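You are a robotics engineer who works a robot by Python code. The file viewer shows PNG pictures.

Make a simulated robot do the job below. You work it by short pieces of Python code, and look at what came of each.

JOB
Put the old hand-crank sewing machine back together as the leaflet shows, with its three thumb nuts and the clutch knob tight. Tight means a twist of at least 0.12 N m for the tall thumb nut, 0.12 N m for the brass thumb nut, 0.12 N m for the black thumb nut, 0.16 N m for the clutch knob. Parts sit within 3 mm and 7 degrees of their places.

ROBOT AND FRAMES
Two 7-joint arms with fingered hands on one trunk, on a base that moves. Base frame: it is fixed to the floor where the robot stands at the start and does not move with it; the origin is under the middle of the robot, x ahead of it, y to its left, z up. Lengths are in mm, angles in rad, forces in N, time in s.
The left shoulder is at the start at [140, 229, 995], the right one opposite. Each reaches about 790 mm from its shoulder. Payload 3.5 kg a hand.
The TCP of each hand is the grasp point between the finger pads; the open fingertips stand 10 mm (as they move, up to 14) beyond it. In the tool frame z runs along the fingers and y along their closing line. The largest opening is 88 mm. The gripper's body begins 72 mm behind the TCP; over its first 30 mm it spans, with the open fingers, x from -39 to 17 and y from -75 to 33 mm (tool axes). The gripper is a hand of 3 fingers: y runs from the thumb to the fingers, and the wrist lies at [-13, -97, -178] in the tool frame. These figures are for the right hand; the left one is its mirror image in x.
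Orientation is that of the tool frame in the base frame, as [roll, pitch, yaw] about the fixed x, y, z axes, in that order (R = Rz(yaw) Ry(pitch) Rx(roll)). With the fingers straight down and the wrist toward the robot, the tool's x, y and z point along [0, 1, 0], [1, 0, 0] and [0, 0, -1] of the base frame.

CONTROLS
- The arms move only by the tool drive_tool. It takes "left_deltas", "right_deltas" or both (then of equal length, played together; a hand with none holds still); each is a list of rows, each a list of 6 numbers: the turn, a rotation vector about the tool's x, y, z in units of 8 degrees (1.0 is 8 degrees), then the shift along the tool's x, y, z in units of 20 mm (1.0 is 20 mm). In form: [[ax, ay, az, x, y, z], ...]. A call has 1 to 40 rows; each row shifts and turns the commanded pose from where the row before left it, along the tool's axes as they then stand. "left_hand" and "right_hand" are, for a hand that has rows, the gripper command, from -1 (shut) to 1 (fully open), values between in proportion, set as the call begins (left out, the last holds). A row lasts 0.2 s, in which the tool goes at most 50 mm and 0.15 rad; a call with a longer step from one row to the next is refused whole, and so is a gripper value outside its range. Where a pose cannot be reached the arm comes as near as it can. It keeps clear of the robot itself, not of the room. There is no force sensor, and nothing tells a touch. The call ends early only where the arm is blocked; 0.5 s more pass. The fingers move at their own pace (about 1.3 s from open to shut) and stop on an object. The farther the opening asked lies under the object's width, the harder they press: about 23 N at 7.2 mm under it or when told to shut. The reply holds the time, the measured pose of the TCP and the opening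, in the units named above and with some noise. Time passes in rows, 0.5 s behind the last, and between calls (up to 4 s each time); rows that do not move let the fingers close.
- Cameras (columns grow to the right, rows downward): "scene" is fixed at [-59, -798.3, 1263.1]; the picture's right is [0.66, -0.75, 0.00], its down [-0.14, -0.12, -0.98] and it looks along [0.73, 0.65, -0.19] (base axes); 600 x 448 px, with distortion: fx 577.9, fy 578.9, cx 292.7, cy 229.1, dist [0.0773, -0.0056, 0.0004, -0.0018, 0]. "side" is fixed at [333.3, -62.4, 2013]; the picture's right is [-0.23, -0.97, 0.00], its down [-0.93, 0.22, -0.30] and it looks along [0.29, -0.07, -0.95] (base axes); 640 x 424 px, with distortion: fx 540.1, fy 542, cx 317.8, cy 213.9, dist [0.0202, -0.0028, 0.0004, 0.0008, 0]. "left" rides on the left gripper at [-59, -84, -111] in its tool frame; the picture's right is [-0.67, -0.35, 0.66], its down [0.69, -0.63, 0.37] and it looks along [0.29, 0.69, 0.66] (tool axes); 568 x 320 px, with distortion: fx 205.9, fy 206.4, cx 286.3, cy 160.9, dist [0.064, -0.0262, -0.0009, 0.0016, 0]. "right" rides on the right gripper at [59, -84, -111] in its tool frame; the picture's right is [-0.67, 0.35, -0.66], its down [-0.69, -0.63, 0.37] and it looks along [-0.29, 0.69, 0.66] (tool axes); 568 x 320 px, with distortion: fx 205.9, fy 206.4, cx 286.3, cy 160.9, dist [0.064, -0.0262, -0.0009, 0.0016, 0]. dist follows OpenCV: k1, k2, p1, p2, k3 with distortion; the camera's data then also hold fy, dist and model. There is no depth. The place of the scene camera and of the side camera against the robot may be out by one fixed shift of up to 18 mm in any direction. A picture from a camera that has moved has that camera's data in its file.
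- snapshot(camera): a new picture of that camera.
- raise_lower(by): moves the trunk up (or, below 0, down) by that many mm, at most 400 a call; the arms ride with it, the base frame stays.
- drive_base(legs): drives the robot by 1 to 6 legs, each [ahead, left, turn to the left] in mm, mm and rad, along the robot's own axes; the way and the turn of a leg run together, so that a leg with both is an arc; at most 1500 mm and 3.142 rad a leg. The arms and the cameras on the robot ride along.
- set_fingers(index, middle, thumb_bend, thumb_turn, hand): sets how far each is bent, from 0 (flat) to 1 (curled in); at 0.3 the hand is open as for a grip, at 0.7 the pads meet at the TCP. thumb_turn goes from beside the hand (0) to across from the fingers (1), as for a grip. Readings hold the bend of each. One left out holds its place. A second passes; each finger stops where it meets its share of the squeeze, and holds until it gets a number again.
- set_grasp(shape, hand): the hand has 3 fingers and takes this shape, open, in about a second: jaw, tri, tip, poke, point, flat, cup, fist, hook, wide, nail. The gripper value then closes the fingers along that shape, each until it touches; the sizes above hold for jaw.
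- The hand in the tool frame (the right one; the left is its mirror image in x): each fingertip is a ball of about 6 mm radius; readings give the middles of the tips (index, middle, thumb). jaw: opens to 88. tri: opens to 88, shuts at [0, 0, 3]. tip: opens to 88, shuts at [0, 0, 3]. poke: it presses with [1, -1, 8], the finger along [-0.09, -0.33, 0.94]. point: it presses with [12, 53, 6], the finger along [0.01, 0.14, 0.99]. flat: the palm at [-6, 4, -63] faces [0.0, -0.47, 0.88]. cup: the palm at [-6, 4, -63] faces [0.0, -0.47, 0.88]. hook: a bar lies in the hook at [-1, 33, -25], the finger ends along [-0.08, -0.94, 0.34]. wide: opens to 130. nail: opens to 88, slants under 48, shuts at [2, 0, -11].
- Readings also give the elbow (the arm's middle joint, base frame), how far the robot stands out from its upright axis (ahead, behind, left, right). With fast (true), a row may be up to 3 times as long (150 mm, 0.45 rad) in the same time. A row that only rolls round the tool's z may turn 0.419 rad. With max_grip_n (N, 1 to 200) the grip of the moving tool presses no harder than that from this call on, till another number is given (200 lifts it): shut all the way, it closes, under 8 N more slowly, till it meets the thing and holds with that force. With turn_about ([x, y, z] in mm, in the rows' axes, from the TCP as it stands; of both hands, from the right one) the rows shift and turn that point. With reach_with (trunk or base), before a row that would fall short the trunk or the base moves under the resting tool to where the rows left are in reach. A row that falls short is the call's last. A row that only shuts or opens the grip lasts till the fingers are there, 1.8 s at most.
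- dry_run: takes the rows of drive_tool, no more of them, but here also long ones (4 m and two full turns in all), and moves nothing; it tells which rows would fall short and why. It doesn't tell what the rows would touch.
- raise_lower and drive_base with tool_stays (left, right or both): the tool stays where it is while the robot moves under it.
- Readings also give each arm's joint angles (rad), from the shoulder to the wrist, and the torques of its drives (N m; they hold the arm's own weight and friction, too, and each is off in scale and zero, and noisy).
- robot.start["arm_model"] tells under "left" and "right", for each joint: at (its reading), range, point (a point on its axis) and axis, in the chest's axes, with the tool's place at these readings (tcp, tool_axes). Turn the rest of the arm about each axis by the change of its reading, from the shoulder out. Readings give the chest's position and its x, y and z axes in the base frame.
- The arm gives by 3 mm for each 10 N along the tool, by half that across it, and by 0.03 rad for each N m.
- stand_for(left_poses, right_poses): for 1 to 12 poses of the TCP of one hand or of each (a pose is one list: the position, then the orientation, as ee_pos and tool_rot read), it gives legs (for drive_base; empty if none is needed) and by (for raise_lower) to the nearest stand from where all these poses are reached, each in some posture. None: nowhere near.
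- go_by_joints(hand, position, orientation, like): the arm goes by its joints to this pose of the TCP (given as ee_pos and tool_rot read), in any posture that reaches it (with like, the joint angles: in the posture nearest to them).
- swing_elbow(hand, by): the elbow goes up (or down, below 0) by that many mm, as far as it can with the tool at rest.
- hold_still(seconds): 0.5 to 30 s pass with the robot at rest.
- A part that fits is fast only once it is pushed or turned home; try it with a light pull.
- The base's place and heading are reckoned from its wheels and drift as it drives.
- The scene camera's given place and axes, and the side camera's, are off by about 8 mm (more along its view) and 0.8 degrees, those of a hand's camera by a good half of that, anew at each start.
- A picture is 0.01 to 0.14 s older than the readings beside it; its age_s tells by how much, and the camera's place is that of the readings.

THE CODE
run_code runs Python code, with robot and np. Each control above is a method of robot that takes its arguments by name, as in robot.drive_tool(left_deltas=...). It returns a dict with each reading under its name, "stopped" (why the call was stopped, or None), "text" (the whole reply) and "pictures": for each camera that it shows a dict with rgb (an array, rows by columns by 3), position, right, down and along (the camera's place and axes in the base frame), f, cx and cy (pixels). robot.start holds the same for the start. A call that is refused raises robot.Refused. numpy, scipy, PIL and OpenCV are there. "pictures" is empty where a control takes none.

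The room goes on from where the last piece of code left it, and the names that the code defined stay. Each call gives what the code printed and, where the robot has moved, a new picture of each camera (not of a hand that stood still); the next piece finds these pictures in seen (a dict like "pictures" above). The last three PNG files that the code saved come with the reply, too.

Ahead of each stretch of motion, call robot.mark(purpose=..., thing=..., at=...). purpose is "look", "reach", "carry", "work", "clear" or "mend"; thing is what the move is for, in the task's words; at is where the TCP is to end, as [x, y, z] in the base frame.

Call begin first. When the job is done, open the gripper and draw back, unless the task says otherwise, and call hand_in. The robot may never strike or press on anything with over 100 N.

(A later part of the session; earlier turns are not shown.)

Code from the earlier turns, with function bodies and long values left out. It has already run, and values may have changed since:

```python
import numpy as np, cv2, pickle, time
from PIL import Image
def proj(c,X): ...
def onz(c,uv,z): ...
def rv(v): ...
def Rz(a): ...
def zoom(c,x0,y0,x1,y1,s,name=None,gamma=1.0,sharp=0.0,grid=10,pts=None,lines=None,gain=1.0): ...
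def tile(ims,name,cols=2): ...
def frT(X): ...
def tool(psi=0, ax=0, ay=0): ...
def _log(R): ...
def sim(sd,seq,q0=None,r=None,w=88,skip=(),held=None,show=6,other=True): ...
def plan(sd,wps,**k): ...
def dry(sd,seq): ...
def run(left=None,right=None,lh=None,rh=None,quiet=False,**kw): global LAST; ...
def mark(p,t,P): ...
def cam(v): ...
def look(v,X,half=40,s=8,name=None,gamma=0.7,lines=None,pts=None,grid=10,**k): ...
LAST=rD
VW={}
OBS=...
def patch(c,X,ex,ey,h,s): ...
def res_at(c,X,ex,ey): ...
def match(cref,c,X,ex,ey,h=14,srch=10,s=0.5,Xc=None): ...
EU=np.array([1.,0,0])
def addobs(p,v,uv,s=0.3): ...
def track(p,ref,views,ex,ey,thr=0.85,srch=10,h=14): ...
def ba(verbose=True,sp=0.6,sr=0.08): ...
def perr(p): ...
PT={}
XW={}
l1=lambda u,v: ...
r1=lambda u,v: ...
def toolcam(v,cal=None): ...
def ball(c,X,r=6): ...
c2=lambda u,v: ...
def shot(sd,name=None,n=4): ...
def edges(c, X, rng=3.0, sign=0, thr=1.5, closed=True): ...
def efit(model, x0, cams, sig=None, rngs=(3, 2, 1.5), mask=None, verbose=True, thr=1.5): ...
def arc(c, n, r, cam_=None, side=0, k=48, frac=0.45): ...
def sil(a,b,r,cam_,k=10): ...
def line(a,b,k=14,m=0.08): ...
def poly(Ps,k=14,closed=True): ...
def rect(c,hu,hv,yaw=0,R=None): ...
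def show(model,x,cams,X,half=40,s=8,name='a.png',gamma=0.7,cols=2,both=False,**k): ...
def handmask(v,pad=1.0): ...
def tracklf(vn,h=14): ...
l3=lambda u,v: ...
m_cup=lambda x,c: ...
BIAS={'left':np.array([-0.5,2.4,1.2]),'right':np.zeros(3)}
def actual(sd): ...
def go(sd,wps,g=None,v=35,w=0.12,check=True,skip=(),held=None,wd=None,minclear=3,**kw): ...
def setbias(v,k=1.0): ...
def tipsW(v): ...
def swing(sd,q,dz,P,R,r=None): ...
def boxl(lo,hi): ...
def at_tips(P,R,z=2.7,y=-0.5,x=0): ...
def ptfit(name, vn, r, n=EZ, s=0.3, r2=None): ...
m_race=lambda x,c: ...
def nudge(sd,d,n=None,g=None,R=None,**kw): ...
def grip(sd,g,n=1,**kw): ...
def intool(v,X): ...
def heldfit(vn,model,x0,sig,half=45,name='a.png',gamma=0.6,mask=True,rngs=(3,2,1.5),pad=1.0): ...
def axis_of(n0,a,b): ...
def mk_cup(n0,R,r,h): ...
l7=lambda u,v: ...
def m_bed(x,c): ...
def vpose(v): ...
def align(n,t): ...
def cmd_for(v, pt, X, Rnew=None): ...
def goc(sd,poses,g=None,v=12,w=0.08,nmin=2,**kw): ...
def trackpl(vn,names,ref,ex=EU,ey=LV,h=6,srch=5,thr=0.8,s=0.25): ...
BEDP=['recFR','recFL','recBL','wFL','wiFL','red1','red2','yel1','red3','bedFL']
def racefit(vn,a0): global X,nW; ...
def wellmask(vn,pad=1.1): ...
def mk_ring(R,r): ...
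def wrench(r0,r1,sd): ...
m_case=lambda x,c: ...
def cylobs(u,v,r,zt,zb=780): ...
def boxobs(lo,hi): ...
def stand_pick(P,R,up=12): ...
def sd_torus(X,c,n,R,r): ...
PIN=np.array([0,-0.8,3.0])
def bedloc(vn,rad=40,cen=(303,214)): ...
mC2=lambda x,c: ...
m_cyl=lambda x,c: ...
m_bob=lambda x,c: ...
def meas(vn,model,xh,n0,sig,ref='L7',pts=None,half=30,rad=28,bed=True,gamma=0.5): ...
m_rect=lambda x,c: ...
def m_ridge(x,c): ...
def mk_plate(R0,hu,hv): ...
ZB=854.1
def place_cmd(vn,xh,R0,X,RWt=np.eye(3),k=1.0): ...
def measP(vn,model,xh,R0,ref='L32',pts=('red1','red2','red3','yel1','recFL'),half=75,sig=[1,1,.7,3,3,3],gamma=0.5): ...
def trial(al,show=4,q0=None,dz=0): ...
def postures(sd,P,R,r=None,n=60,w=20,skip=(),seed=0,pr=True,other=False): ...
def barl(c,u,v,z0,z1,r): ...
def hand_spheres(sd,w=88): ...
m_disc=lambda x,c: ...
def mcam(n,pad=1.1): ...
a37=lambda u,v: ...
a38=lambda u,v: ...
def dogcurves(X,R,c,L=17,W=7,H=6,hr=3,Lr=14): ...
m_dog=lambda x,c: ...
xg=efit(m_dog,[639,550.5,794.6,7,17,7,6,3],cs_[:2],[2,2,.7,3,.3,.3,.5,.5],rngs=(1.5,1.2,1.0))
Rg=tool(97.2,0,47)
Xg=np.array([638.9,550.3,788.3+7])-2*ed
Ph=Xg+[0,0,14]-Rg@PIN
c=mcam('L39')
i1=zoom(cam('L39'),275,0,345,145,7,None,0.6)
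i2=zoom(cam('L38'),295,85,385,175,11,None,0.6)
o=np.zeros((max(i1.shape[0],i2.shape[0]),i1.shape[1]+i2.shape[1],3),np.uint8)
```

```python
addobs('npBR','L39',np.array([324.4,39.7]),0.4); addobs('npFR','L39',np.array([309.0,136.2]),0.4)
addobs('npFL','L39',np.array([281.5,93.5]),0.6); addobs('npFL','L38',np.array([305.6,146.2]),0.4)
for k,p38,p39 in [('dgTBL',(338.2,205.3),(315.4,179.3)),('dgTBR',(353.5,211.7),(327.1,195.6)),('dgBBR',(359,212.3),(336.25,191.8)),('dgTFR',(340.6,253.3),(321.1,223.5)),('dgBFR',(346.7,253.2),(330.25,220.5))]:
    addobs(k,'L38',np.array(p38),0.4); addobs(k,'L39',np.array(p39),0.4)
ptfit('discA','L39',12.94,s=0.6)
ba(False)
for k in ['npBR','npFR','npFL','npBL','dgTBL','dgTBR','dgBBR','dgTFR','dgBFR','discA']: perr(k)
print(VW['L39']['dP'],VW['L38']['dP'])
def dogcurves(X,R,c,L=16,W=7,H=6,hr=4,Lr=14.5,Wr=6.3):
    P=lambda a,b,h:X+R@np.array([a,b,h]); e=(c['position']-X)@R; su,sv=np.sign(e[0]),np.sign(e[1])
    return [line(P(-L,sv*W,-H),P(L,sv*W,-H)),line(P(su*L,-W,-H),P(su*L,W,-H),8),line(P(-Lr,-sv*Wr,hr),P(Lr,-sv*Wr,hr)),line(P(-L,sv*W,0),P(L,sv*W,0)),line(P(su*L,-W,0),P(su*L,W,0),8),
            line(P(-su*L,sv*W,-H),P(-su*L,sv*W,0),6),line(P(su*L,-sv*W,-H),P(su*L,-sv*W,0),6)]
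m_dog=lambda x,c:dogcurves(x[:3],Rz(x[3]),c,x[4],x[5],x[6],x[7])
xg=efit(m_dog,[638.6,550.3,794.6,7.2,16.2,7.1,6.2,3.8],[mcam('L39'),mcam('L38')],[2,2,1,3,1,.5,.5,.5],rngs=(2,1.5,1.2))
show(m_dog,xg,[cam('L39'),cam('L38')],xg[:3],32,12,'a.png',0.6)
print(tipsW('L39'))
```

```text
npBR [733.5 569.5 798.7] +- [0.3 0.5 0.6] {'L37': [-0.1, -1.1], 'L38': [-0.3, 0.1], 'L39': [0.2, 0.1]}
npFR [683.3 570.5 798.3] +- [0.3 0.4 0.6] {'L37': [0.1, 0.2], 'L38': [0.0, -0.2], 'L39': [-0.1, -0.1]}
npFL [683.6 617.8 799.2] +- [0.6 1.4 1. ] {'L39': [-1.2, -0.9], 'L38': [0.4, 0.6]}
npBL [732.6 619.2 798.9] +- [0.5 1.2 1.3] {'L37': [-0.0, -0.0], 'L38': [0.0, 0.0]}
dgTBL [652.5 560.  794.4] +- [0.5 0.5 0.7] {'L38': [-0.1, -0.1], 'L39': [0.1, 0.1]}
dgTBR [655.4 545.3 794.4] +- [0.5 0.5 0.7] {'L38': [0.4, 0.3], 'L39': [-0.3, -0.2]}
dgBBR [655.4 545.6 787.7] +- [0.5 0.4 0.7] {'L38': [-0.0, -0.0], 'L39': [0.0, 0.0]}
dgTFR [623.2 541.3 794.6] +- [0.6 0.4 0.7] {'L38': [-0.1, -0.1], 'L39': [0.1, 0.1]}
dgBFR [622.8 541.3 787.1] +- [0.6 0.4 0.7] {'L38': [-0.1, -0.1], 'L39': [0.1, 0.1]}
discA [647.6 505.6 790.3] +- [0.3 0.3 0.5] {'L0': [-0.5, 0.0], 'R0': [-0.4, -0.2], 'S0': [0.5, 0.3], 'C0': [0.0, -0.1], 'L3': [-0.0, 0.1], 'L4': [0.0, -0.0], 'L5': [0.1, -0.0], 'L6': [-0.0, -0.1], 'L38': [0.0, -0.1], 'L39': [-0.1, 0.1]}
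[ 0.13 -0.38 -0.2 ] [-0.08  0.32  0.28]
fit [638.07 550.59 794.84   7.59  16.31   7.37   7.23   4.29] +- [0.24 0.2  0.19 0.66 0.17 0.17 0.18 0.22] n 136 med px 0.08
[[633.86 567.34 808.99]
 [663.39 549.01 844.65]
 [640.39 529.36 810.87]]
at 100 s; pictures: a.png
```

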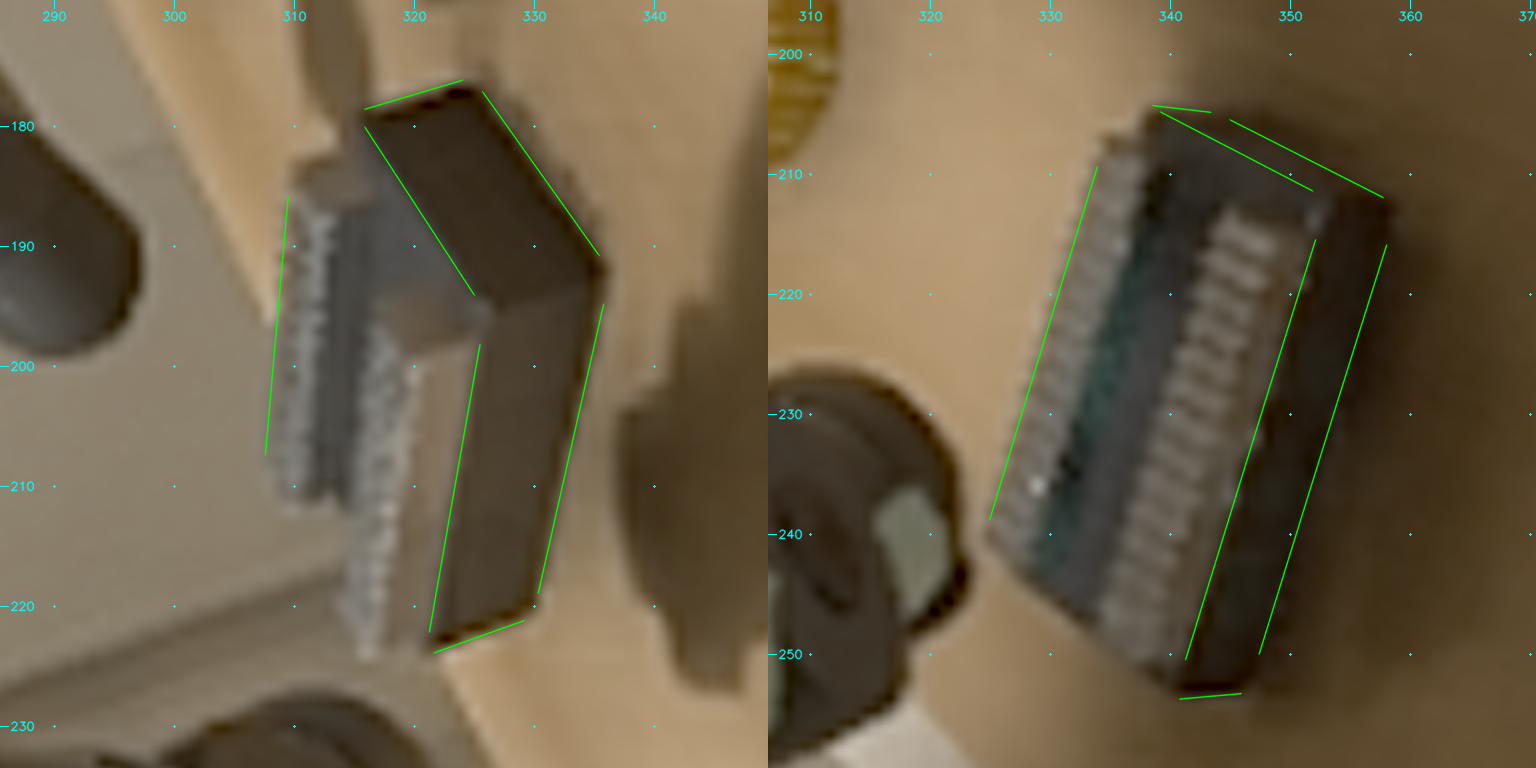

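```python
ed=Rz(7.5)@EU
Xg=np.array([638.1,550.6,794.3])-1.8*ed
pc=cmd_for('L39',PIN,Xg,tool(97.5,0,47))
s_=plan('left',[pc],v=8,nmin=3); dry('left',s_)
r0=LAST
r=run(left=s_)
shot('left','L40',6); print(wrench(r0,r,'left'))
c=mcam('L40')
x=efit(m_dog,xg,[c],[2,2,.5,1,.01,.01,.01,.01],rngs=(2.5,1.5,1.2))
P,R=vpose('L40'); print('pinch rel dog',Rz(-7.5)@(P+R@PIN-x[:3]), (tipsW('L40')-x[:3])@Rz(7.5))
show(m_dog,x,[c],xg[:3],40,9,'a.png',0.6,both=True)
```

```text
dry: every row is in reach
NOTE ["left joints allow a turn about the tool's z of: [2.618, -0.698]"]
left P [635.6 553.3 797.2] err [-4.6 -0.2  2.6] rot [-0.3 -0.4  0. ] w 25.3 q [ 0.51  0.29  0.51  1.17  0.3  -2.76  1.91] elb [506. 356. 933.] stop None
L40 ee-cmd [-4.6 -0.2  2.6] cam-cmd [-3.9 -2.   1.2] rot [-0.23 -0.21  0.16]
[-0.28 -1.62  1.98]
fit [637.   550.73 794.83   7.87  16.31   7.37   7.23   4.29] +- [0.96 0.53 0.34 0.91 0.01 0.01 0.01 0.01] n 47 med px 0.09
pinch rel dog [-3.04  0.99 -0.34] [[ -3.77  21.09  -0.99]
 [ 23.59  -0.6   34.51]
 [ -2.37 -17.7    0.39]]
at 101 s; pictures: scene, left, side, a.png
```

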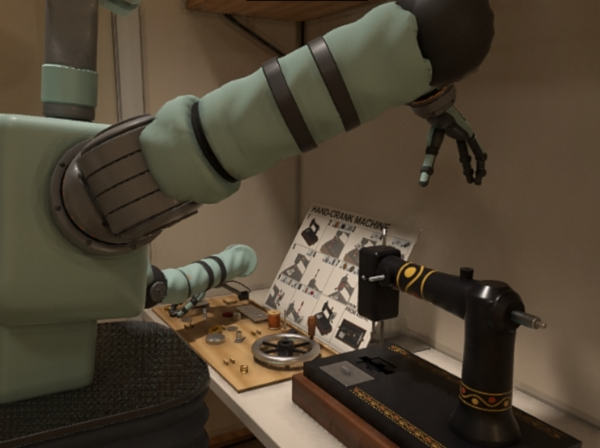

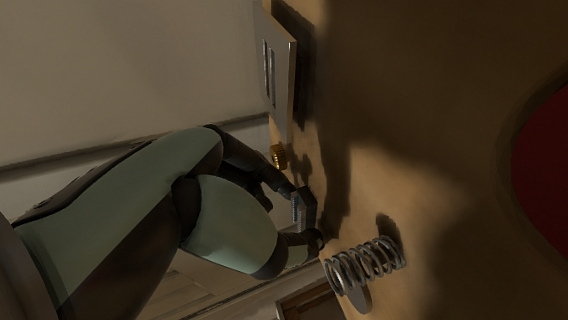

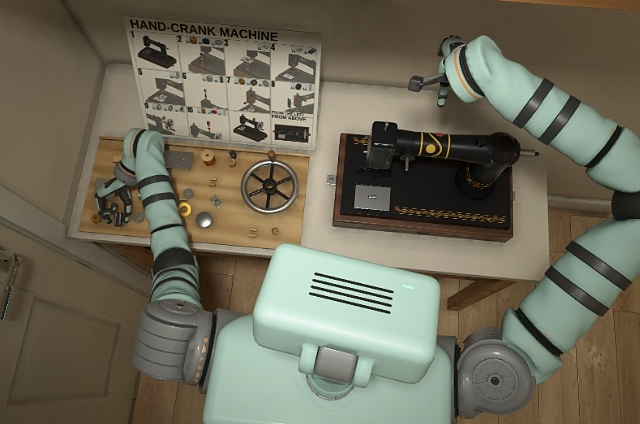

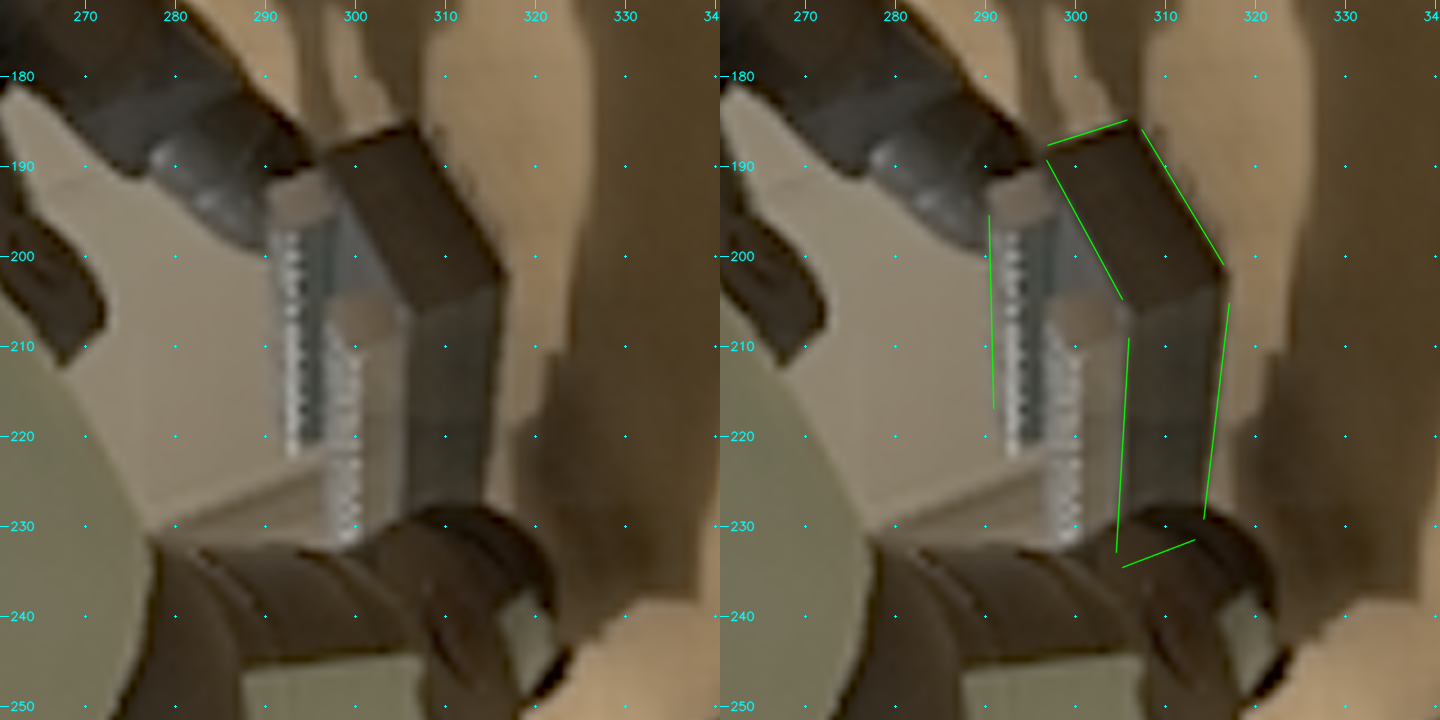

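```python
for k,uv in [('dgTBL',(296.4,188.5)),('dgTBR',(306.6,206.5)),('dgBBR',(317.0,202.4))]: addobs(k,'L40',np.array(uv),0.4)
zoom(cam('L40'),255,20,315,150,9,'a.png',0.6,pts={k:proj(cam('L40'),XW[k]) for k in ('npBR','npFR','npFL')})
```

```text
at 101 s; pictures: a.png
```

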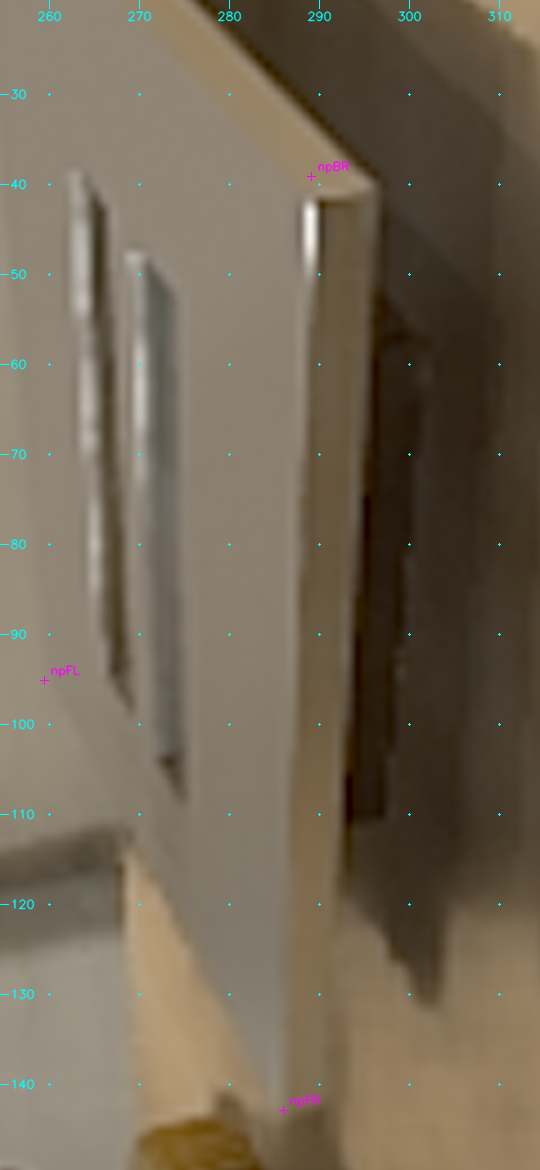

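```python
addobs('npBR','L40',np.array([289.0,41.3]),0.4); addobs('npFR','L40',np.array([285.8,144.0]),1.0)
ba(False); print(VW['L40']['dP'])
P,R=vpose('L40'); d=Rz(-7.5)@(P+R@PIN-xg[:3]); print('pinch rel dog',d)
dd=Rz(7.5)@np.array([-1.3-d[0],-d[1]*0.7,0]); print(dd)
if np.linalg.norm(dd)>0.8: nudge('left',dd,1)
OBS.pop('dog',None)
r=grip('left',-1,2,max_grip_n=10)
shot('left','L41',6)
zoom(cam('L41'),250,160,350,260,8,'a.png',0.6)
```

```text
[ 0.38  0.06 -0.14]
pinch rel dog [-3.7   1.28 -0.48]
[ 2.49 -0.58  0.  ]
NOTE ["left joints allow a turn about the tool's z of: [2.618, -0.698]"]
left P [639.9 552.  797.2] err [-2.8 -0.9  2.6] rot [-0.1 -0.2  0.2] w 25.4 q [ 0.53  0.28  0.54  1.16  0.23 -2.71  1.87] elb [508. 353. 935.] stop None
NOTE ["left joints allow a turn about the tool's z of: [2.618, -0.698]"]
left P [639.4 550.3 797.3] err [-3.3 -2.6  2.7] rot [-0.3 -0.2  0. ] w 8.1 q [ 0.53  0.28  0.54  1.16  0.23 -2.71  1.87] elb [508. 353. 935.] stop None
tips [[-0.4, 10.9, 4.4], [7.5, -2.6, -40.2], [0.3, -13.8, 3.0]] [0.63, 0.93, 0.64, 1.0]
L41 ee-cmd [-3.3 -2.6  2.7] cam-cmd [-3.2 -1.1  1.8] rot [-0.23 -0.22  0.05]
at 103 s; pictures: scene, left, side, a.png
```

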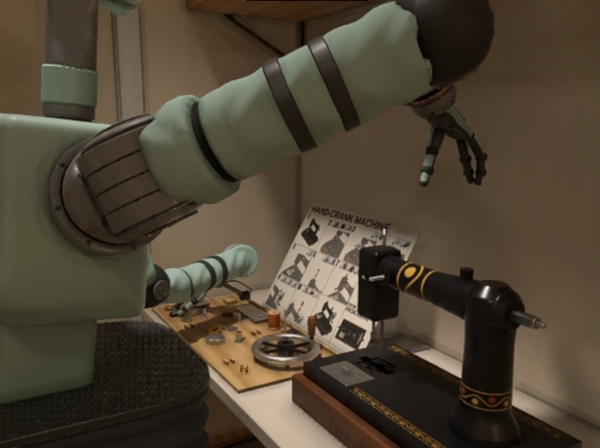

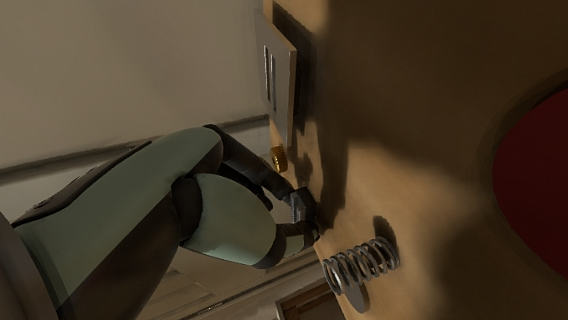

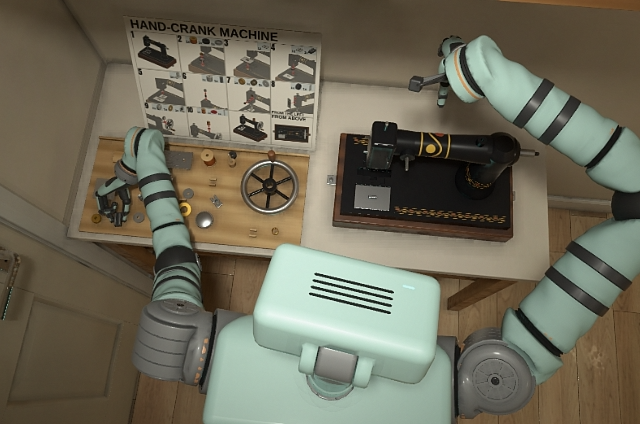

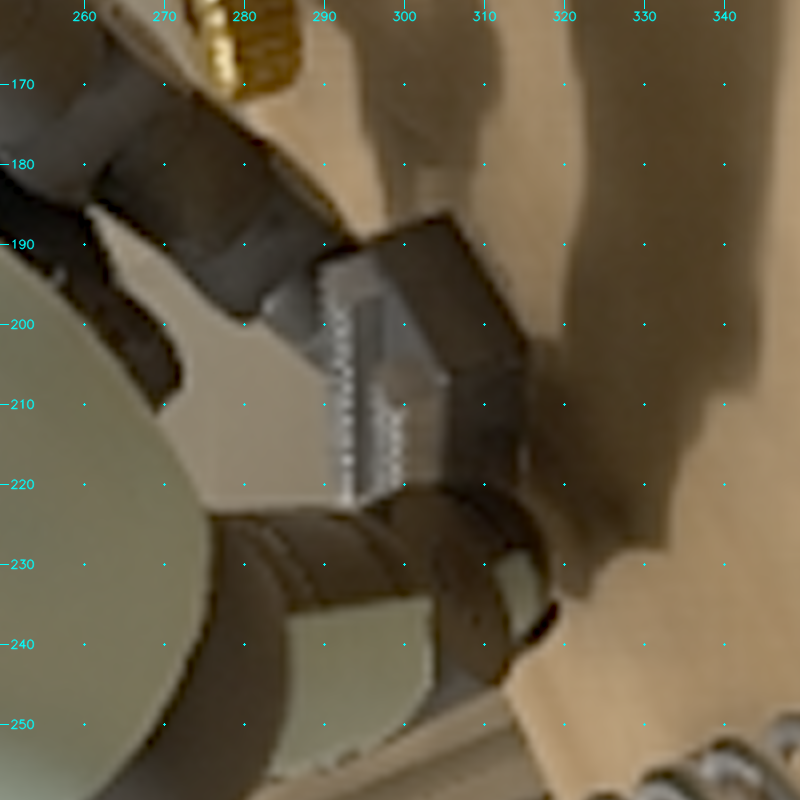

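```python
for k,uv in [('dgTBL',(295.2,189.6)),('dgBBR',(315.8,203.0))]: addobs(k,'L41',np.array(uv),0.5)
P,R=vpose('L41'); R0d=R.T@Rz(xg[3]); xh0=np.r_[R.T@(xg[:3]-P),0,0,0]; print('dog in tool',xh0)
def mD(x,c): return dogcurves(x[:3],rv(np.radians(x[3:6]))@R0d,c,*xg[4:8])
xh=heldfit('L41',mD,xh0,[.7,.7,.7,2,2,2],half=40,gamma=0.6,rngs=(2,1.5,1.2))
heldD=np.array([[*(xh[:3]+R0d@np.array([a,b,-3.5])),4] for a in (-13,0,13) for b in (-4,4)])
Rp=tool(-90,0,47)
Ph=np.array([783,-35.3,864.5])-Rp@xh[:3]; print(Ph)
wps=[([639,550,850],tool(95,0,44)),([660,450,890],tool(40,0,35)),([690,280,905],tool(-30,0,35)),([720,80,900],tool(-85,0,46)),([752,-28,880],Rp),(Ph,Rp)]
s_=plan('left',[(np.array(p)-BIAS['left'],R_) for p,R_ in wps],v=40,w=0.135)
q,wo,Q=sim('left',[(p+BIAS['left'],R_) for p,R_ in s_],w=10,held=heldD,show=10); dry('left',s_); print(Q[::3])
```

```text
dog in tool [-0.54 -0.3   2.41  0.    0.    0.  ]
fit [-0.28 -0.35  2.5   0.35 -0.29  0.11] +- [0.37 0.48 0.59 1.68 1.47 1.48] n 27 med px 0.15
[781.36 -35.65 866.41]
left 30 rows ikerr 0.1 q [ 0.83  0.42 -1.08  1.79  0.49 -1.01 -0.04] elbow [575. 335. 984.] | held/bed 3@29, fingers/bars 4@29, tips/bed 4@29, fingers/bed 6@29, palm/head 10@29, held/slideknob 13@27, upper/chest 16@29, tips/bars 17@29, held/bars 17@28, fingers/head 18@29
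dry: every row is in reach
[[ 0.53  0.27  0.55  1.24  0.23 -2.77  1.84]
 [ 0.4   0.22  0.42  1.68  0.24 -2.73  1.52]
 [ 0.25  0.24  0.2   1.99  0.37 -2.66  1.34]
 [ 0.13  0.34 -0.01  2.21  0.48 -2.53  1.21]
 [ 0.09  0.5  -0.2   2.36  0.57 -2.36  1.07]
 [ 0.12  0.67 -0.36  2.45  0.62 -2.12  0.91]
 [ 0.21  0.8  -0.54  2.48  0.6  -1.82  0.69]
 [ 0.36  0.82 -0.75  2.44  0.51 -1.52  0.43]
 [ 0.58  0.77 -0.94  2.3   0.53 -1.24  0.13]
 [ 0.76  0.46 -1.06  1.97  0.5  -1.16  0.02]]
at 103 s; pictures: scene, side, a.png
```

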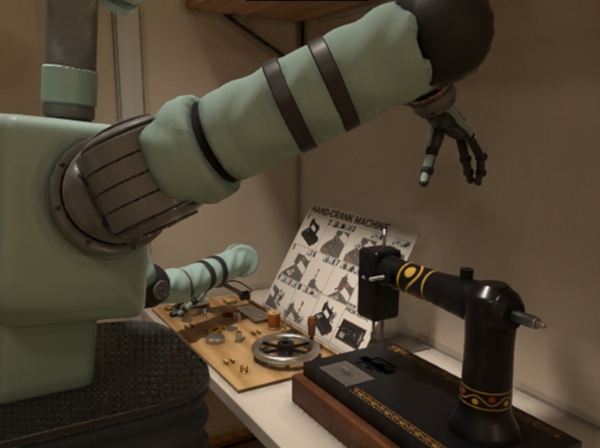

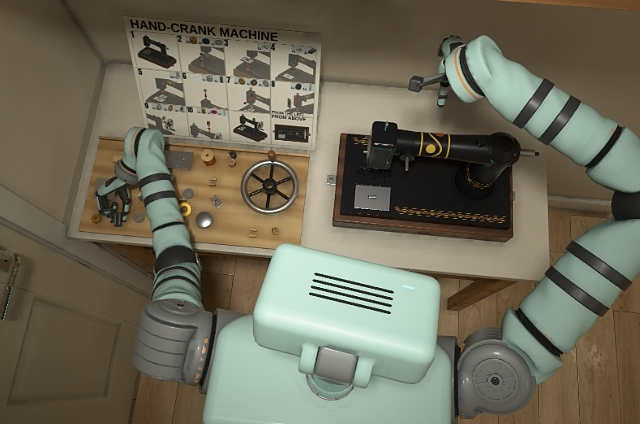

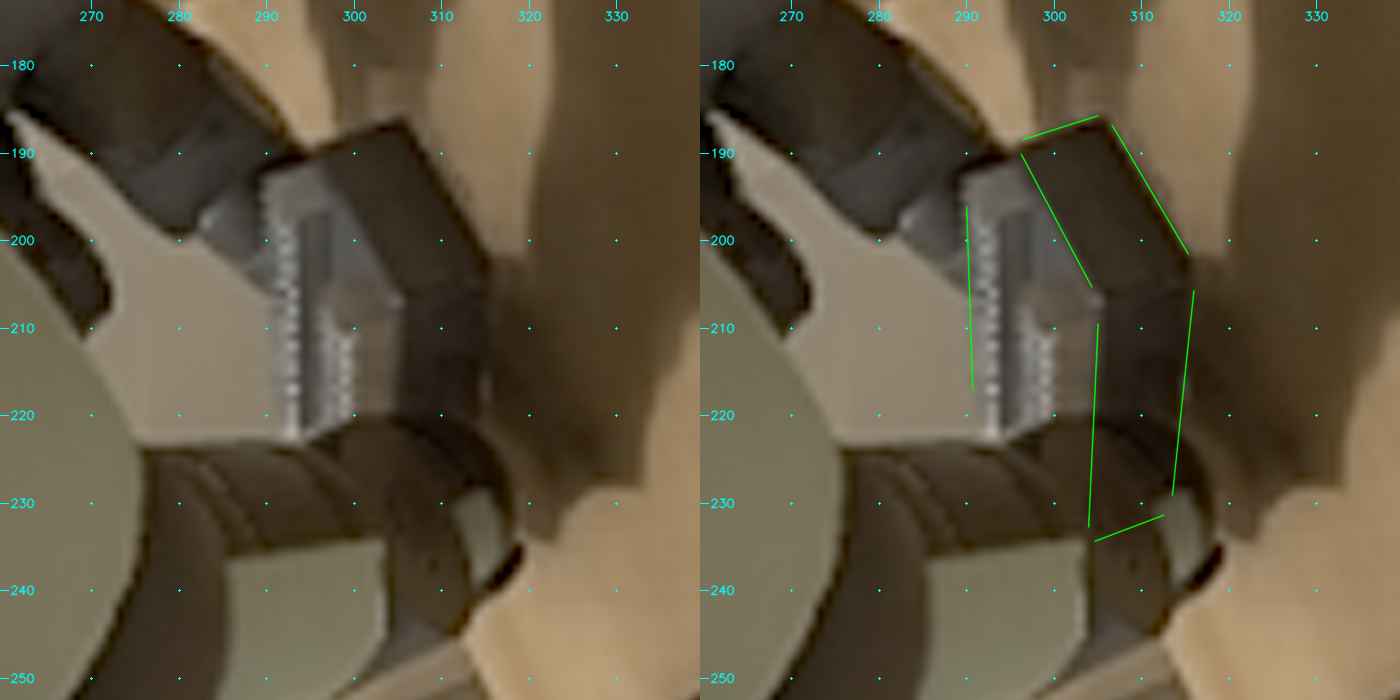

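```python
mark('carry','feed dog',[785,-35.3,854])
r=run(left=s_)
shot('left','L42',6)
c=cam('L42')
zoom(c,0,0,568,320,3,'a.png',0.5,grid=50)
print(BEDP,{k:XW[k].round(1) for k in list(BEDP)+['red1','red2','red3','yel1','recFL']})
```

```text
NOTE ["left joints allow a turn about the tool's z of: [4.887, -1.047]"]
left P [782.  -34.2 869. ] err [-1.3  2.   4.1] rot [ 0.1 -0.2  0.4] w 9.9 q [ 0.77  0.39 -1.01  1.82  0.51 -1.06 -0.11] elb [564. 331. 972.] stop None
L42 ee-cmd [-1.3  2.   4.1] cam-cmd [-0.6  3.4  4.5] rot [ 0.13 -0.07  0.34]
['recFR', 'recFL', 'recBL', 'wFL', 'wiFL', 'red1', 'red2', 'yel1', 'red3', 'bedFL'] {'recFR': array([697.5, -74.5, 854.4]), 'recFL': array([697.4,   5.5, 854.2]), 'recBL': array([754.1,   5.3, 854.1]), 'wFL': array([703.5, -12.8, 851.3]), 'wiFL': array([714.6, -11.9, 851.3]), 'red1': array([702.5, -93.1, 854.9]), 'red2': array([ 702.5, -124.2,  854.9]), 'yel1': array([ 698.2, -108.7,  855.2]), 'red3': array([ 702.5, -155.6,  854.9]), 'bedFL': array([685.3,  34.6, 854.1])}
at 109 s; pictures: scene, left, side, a.png
```

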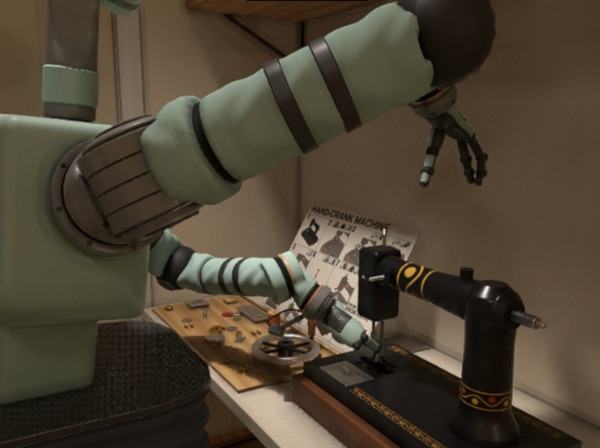

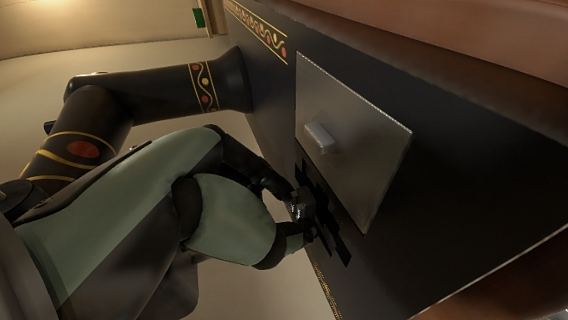

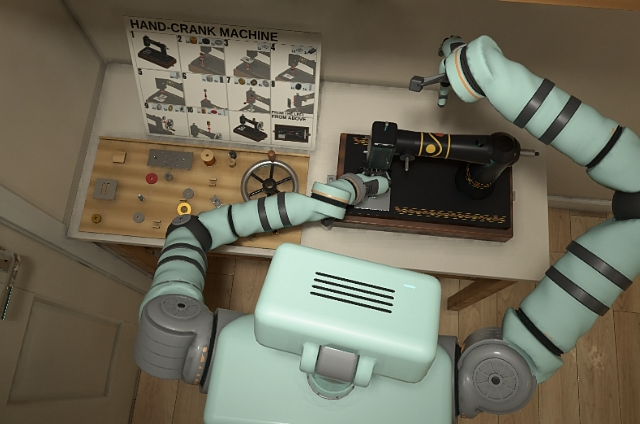

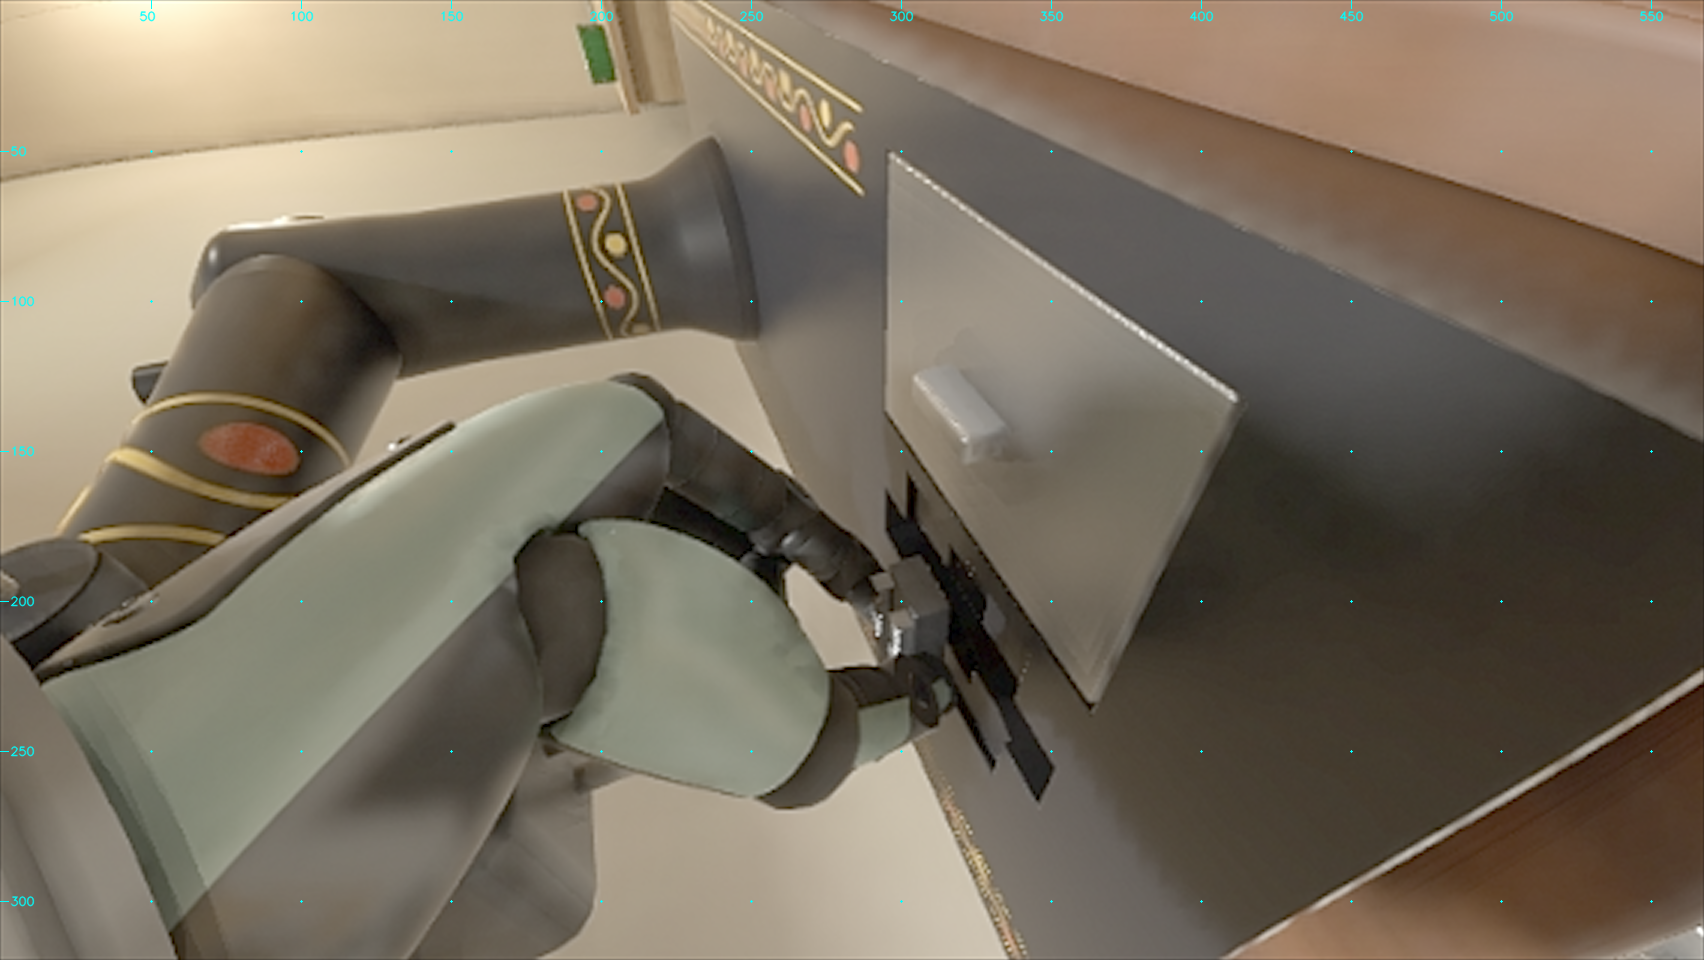

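```python
trackpl('L42',('red1','red2','red3','yel1'),'L32',h=5)
trackpl('L42',('red1','red2','red3','yel1'),'L7',h=5) if not any('L42' in PT[p] for p in ('red1','yel1')) else None
ba(False); print(VW['L42']['dP'])
def boxl2(u0,u1,v0,v1,z): return np.array([[u0,v0,z],[u1,v0,z],[u1,v1,z],[u0,v1,z],[u0,v0,z]])
def bedlines(): return [boxl2(761,812.3,-60.9,-9.7,ZB),(boxl2(778,795.5,-74,3.3,ZB),(255,255,0)),(boxl2(769,804,-43,-27.5,ZB-3),(255,0,0)),(boxl2(697.6,753.6,-74.7,4.4,ZB),(0,255,255))]
c=cam('L42')
L=[(proj(c,l[0]),l[1]) if isinstance(l,tuple) else proj(c,l) for l in bedlines()]
tile([zoom(c,280,145,370,275,9,None,0.45),zoom(c,280,145,370,275,9,None,0.45,lines=L)],'a.png')
zoom(c,230,0,430,150,8,'b.png',0.5,lines=L,pts={k:proj(c,XW[k]) for k in ('red1','red2','red3','yel1','recFL','recFR')})
```

```text
L42 tracked []
L42 tracked ['yel1']
[-0.08 -0.16  0.44]
at 109 s; pictures: a.png, b.png
```

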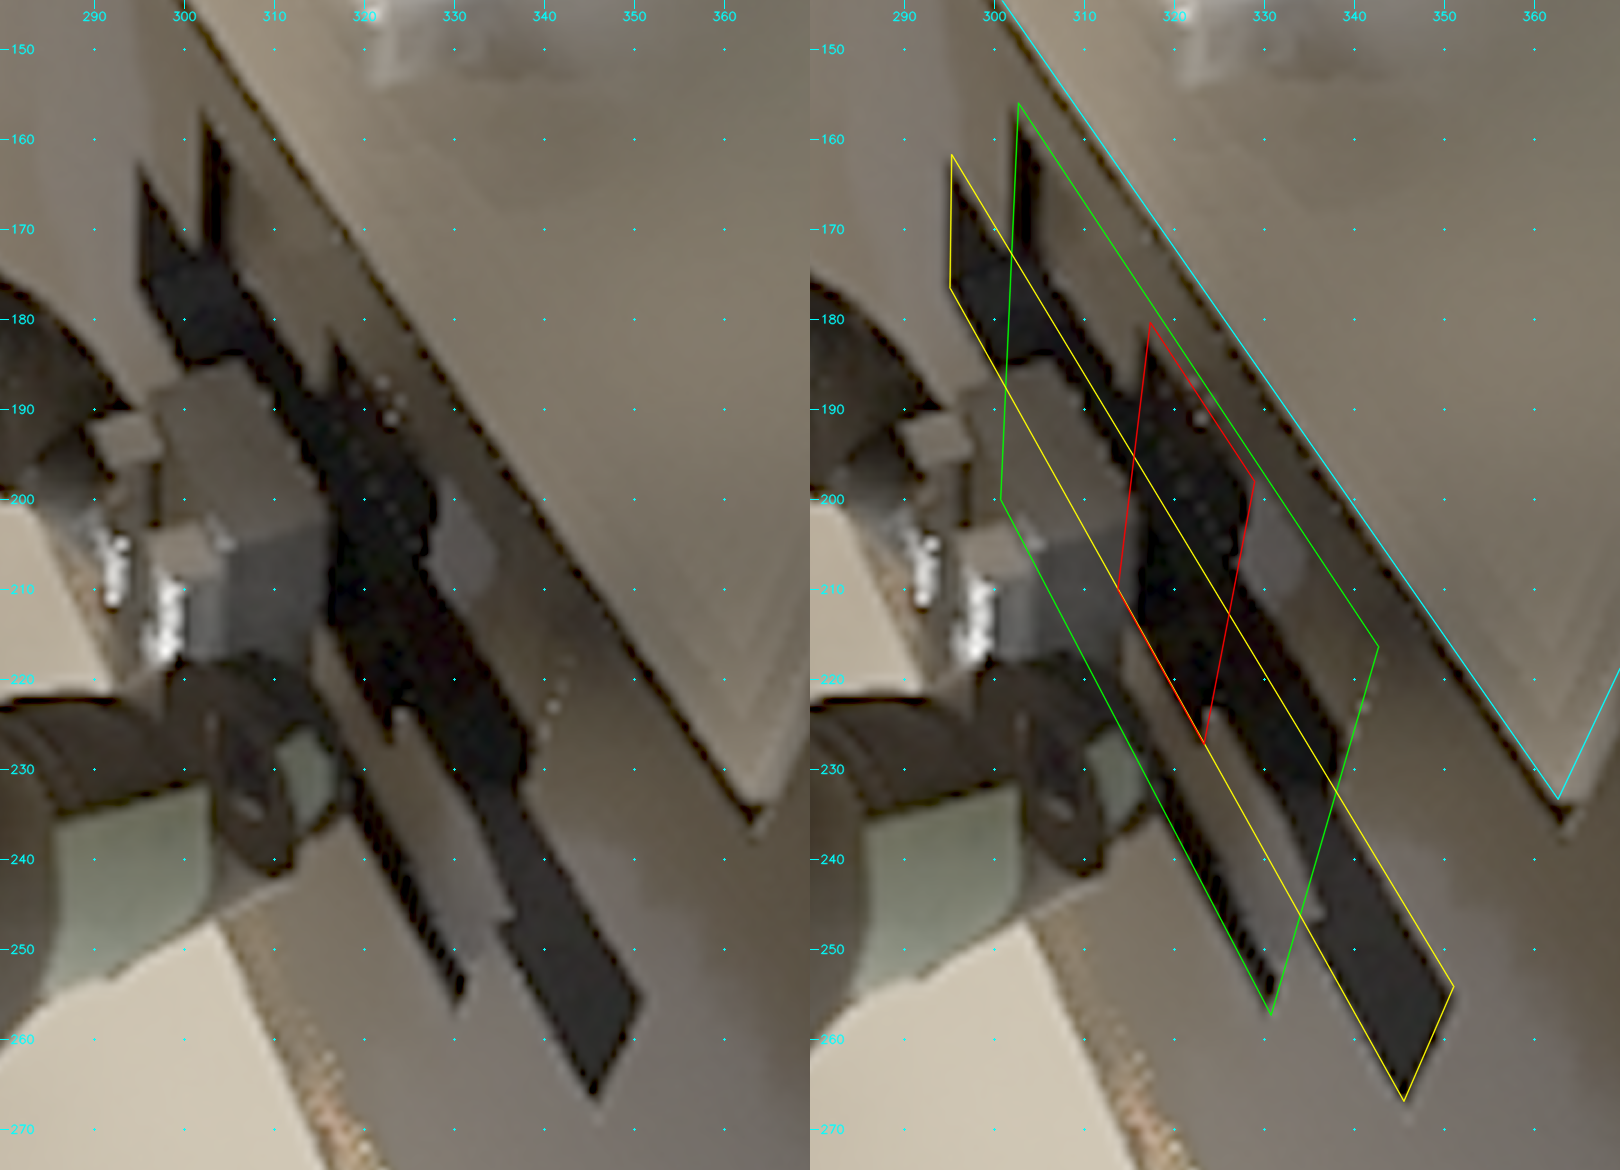

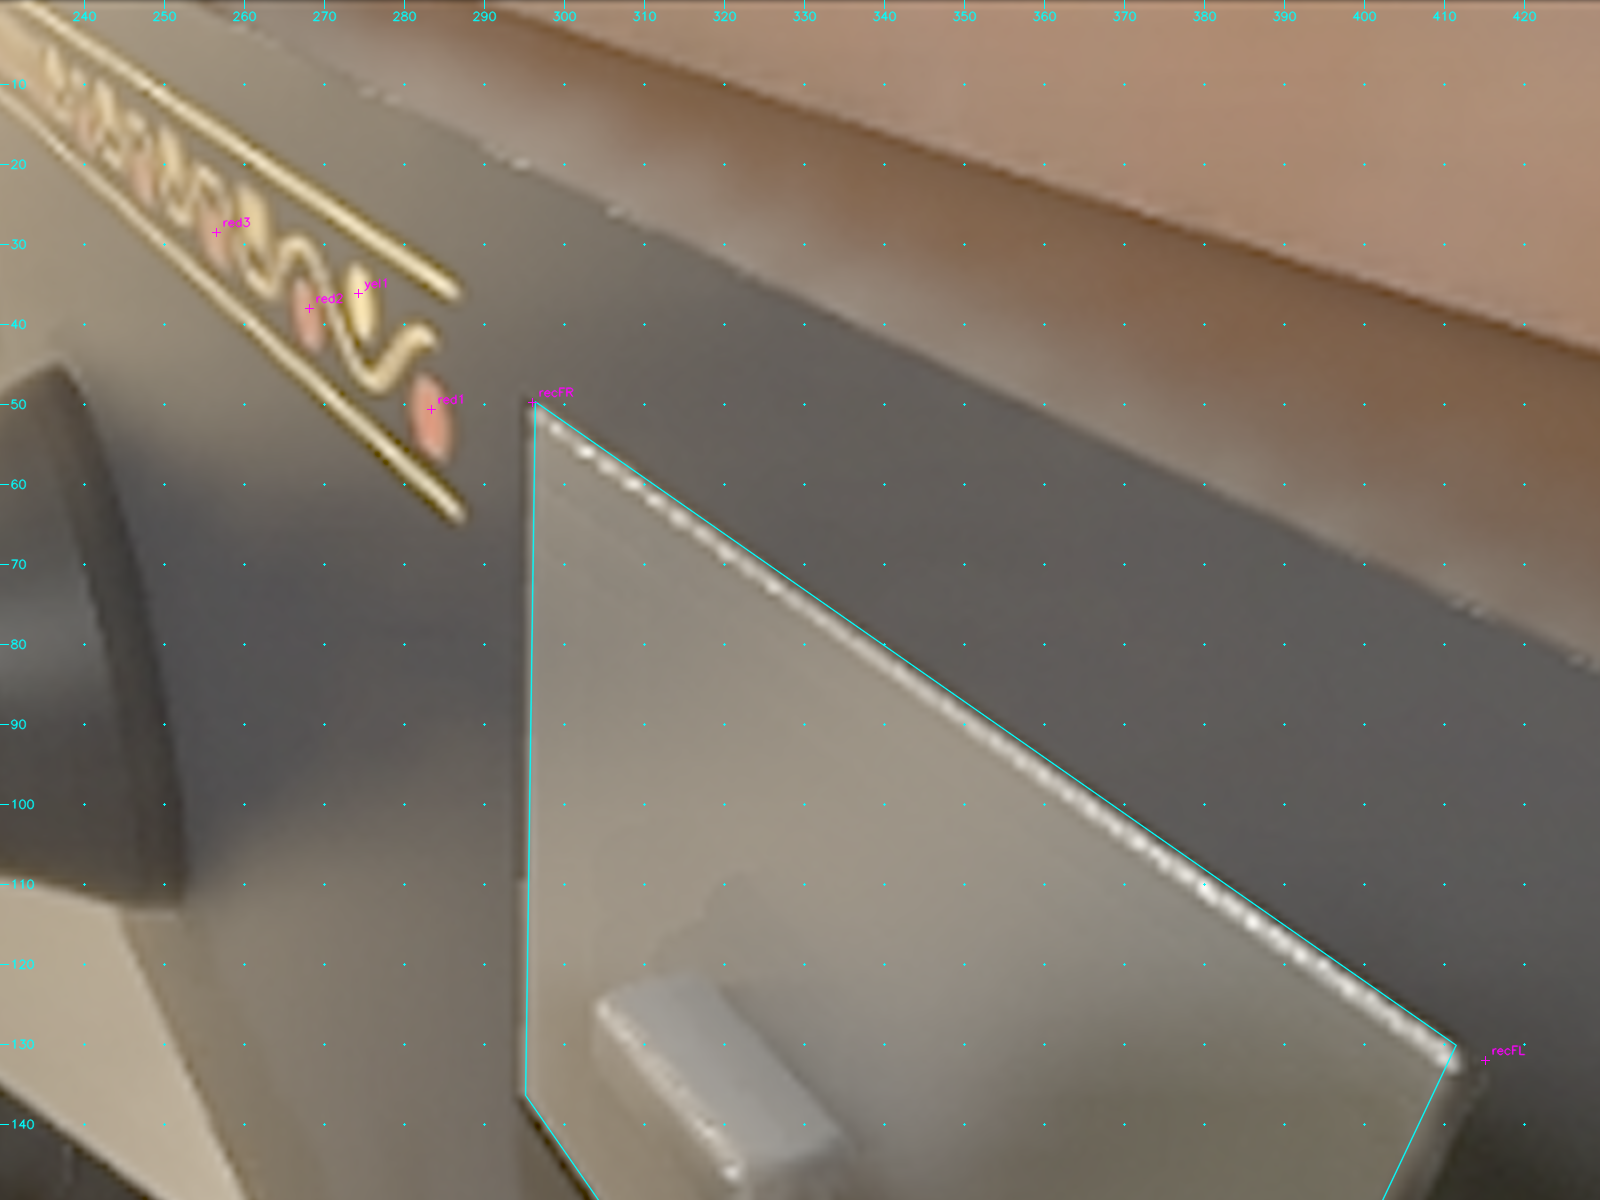

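```python
for k,uv,s in [('red1',(283.5,51.7),.3),('red2',(268.0,38.9),.3),('yel1',(274.5,37.2),.3),('recFR',(295.6,49.6),.6),('recFL',(415.6,133.2),.8),('recBL',(363.4,236.8),.6)]: addobs(k,'L42',np.array(uv),s)
ba(False); print(VW['L42']['dP'],np.degrees(_log(VW['L42']['dR']))); c=cam('L42')
for k in ('red1','recFL','recBL','recFR'): print(k,proj(c,XW[k])-PT[k]['L42'][0])
for k,uv,z in [('slFR',(295.2,162.3),ZB),('slBR',(295.0,176.6),ZB),('slFL',(351.2,255.3),ZB),('slBL',(345.5,267.2),ZB),('nrFR',(302.2,156.3),ZB),('nrBL',(330.3,257.3),ZB),('pkFR',(316.6,180.6),ZB-3),('pkFL',(328.2,198.0),ZB-3),('pkBL',(323.0,227.5),ZB-3),('pkmidL',(326.8,207.8),ZB-3),('pkmidR',(315.7,189.3),ZB-3),('pkmidBL',(323.7,222.6),ZB-3)]: print(k,onz(c,uv,z))
xh=heldfit('L42',mD,xh,[.7,.7,.7,2,2,2],half=35,gamma=0.5,rngs=(2,1.5,1.2))
P,R=vpose('L42'); print(P+R@xh[:3],np.degrees(_log(R@rv(np.radians(xh[3:6]))@R0d@Rz(180))))
```

```text
[-0.36 -0.45  0.35] [-0.    0.02 -0.03]
red1 [-0.09 -0.11]
recFL [-0.47  0.46]
recBL [ 0.36 -0.21]
recFR [0.5 1.1]
slFR [778.35 -74.33 854.1 ]
slBR [795.33 -74.37 854.1 ]
slFL [778.31   3.37 854.1 ]
slBL [795.42   3.09 854.1 ]
nrFR [761.53 -61.88 854.1 ]
nrBL [812.8  -10.38 854.1 ]
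pkFR [769.79 -44.11 851.1 ]
pkFL [769.48 -28.45 851.1 ]
pkBL [804.42 -28.04 851.1 ]
pkmidL [779.38 -27.99 851.1 ]
pkmidR [778.83 -43.94 851.1 ]
pkmidBL [798.06 -28.29 851.1 ]
fit [-0.72  0.03  2.56  1.94 -0.43  0.32] +- [0.33 0.46 0.55 1.74 1.21 1.57] n 31 med px 0.19
[783.4  -33.91 867.28] [1.34 0.61 1.72]
at 109 s; pictures: a.png
```

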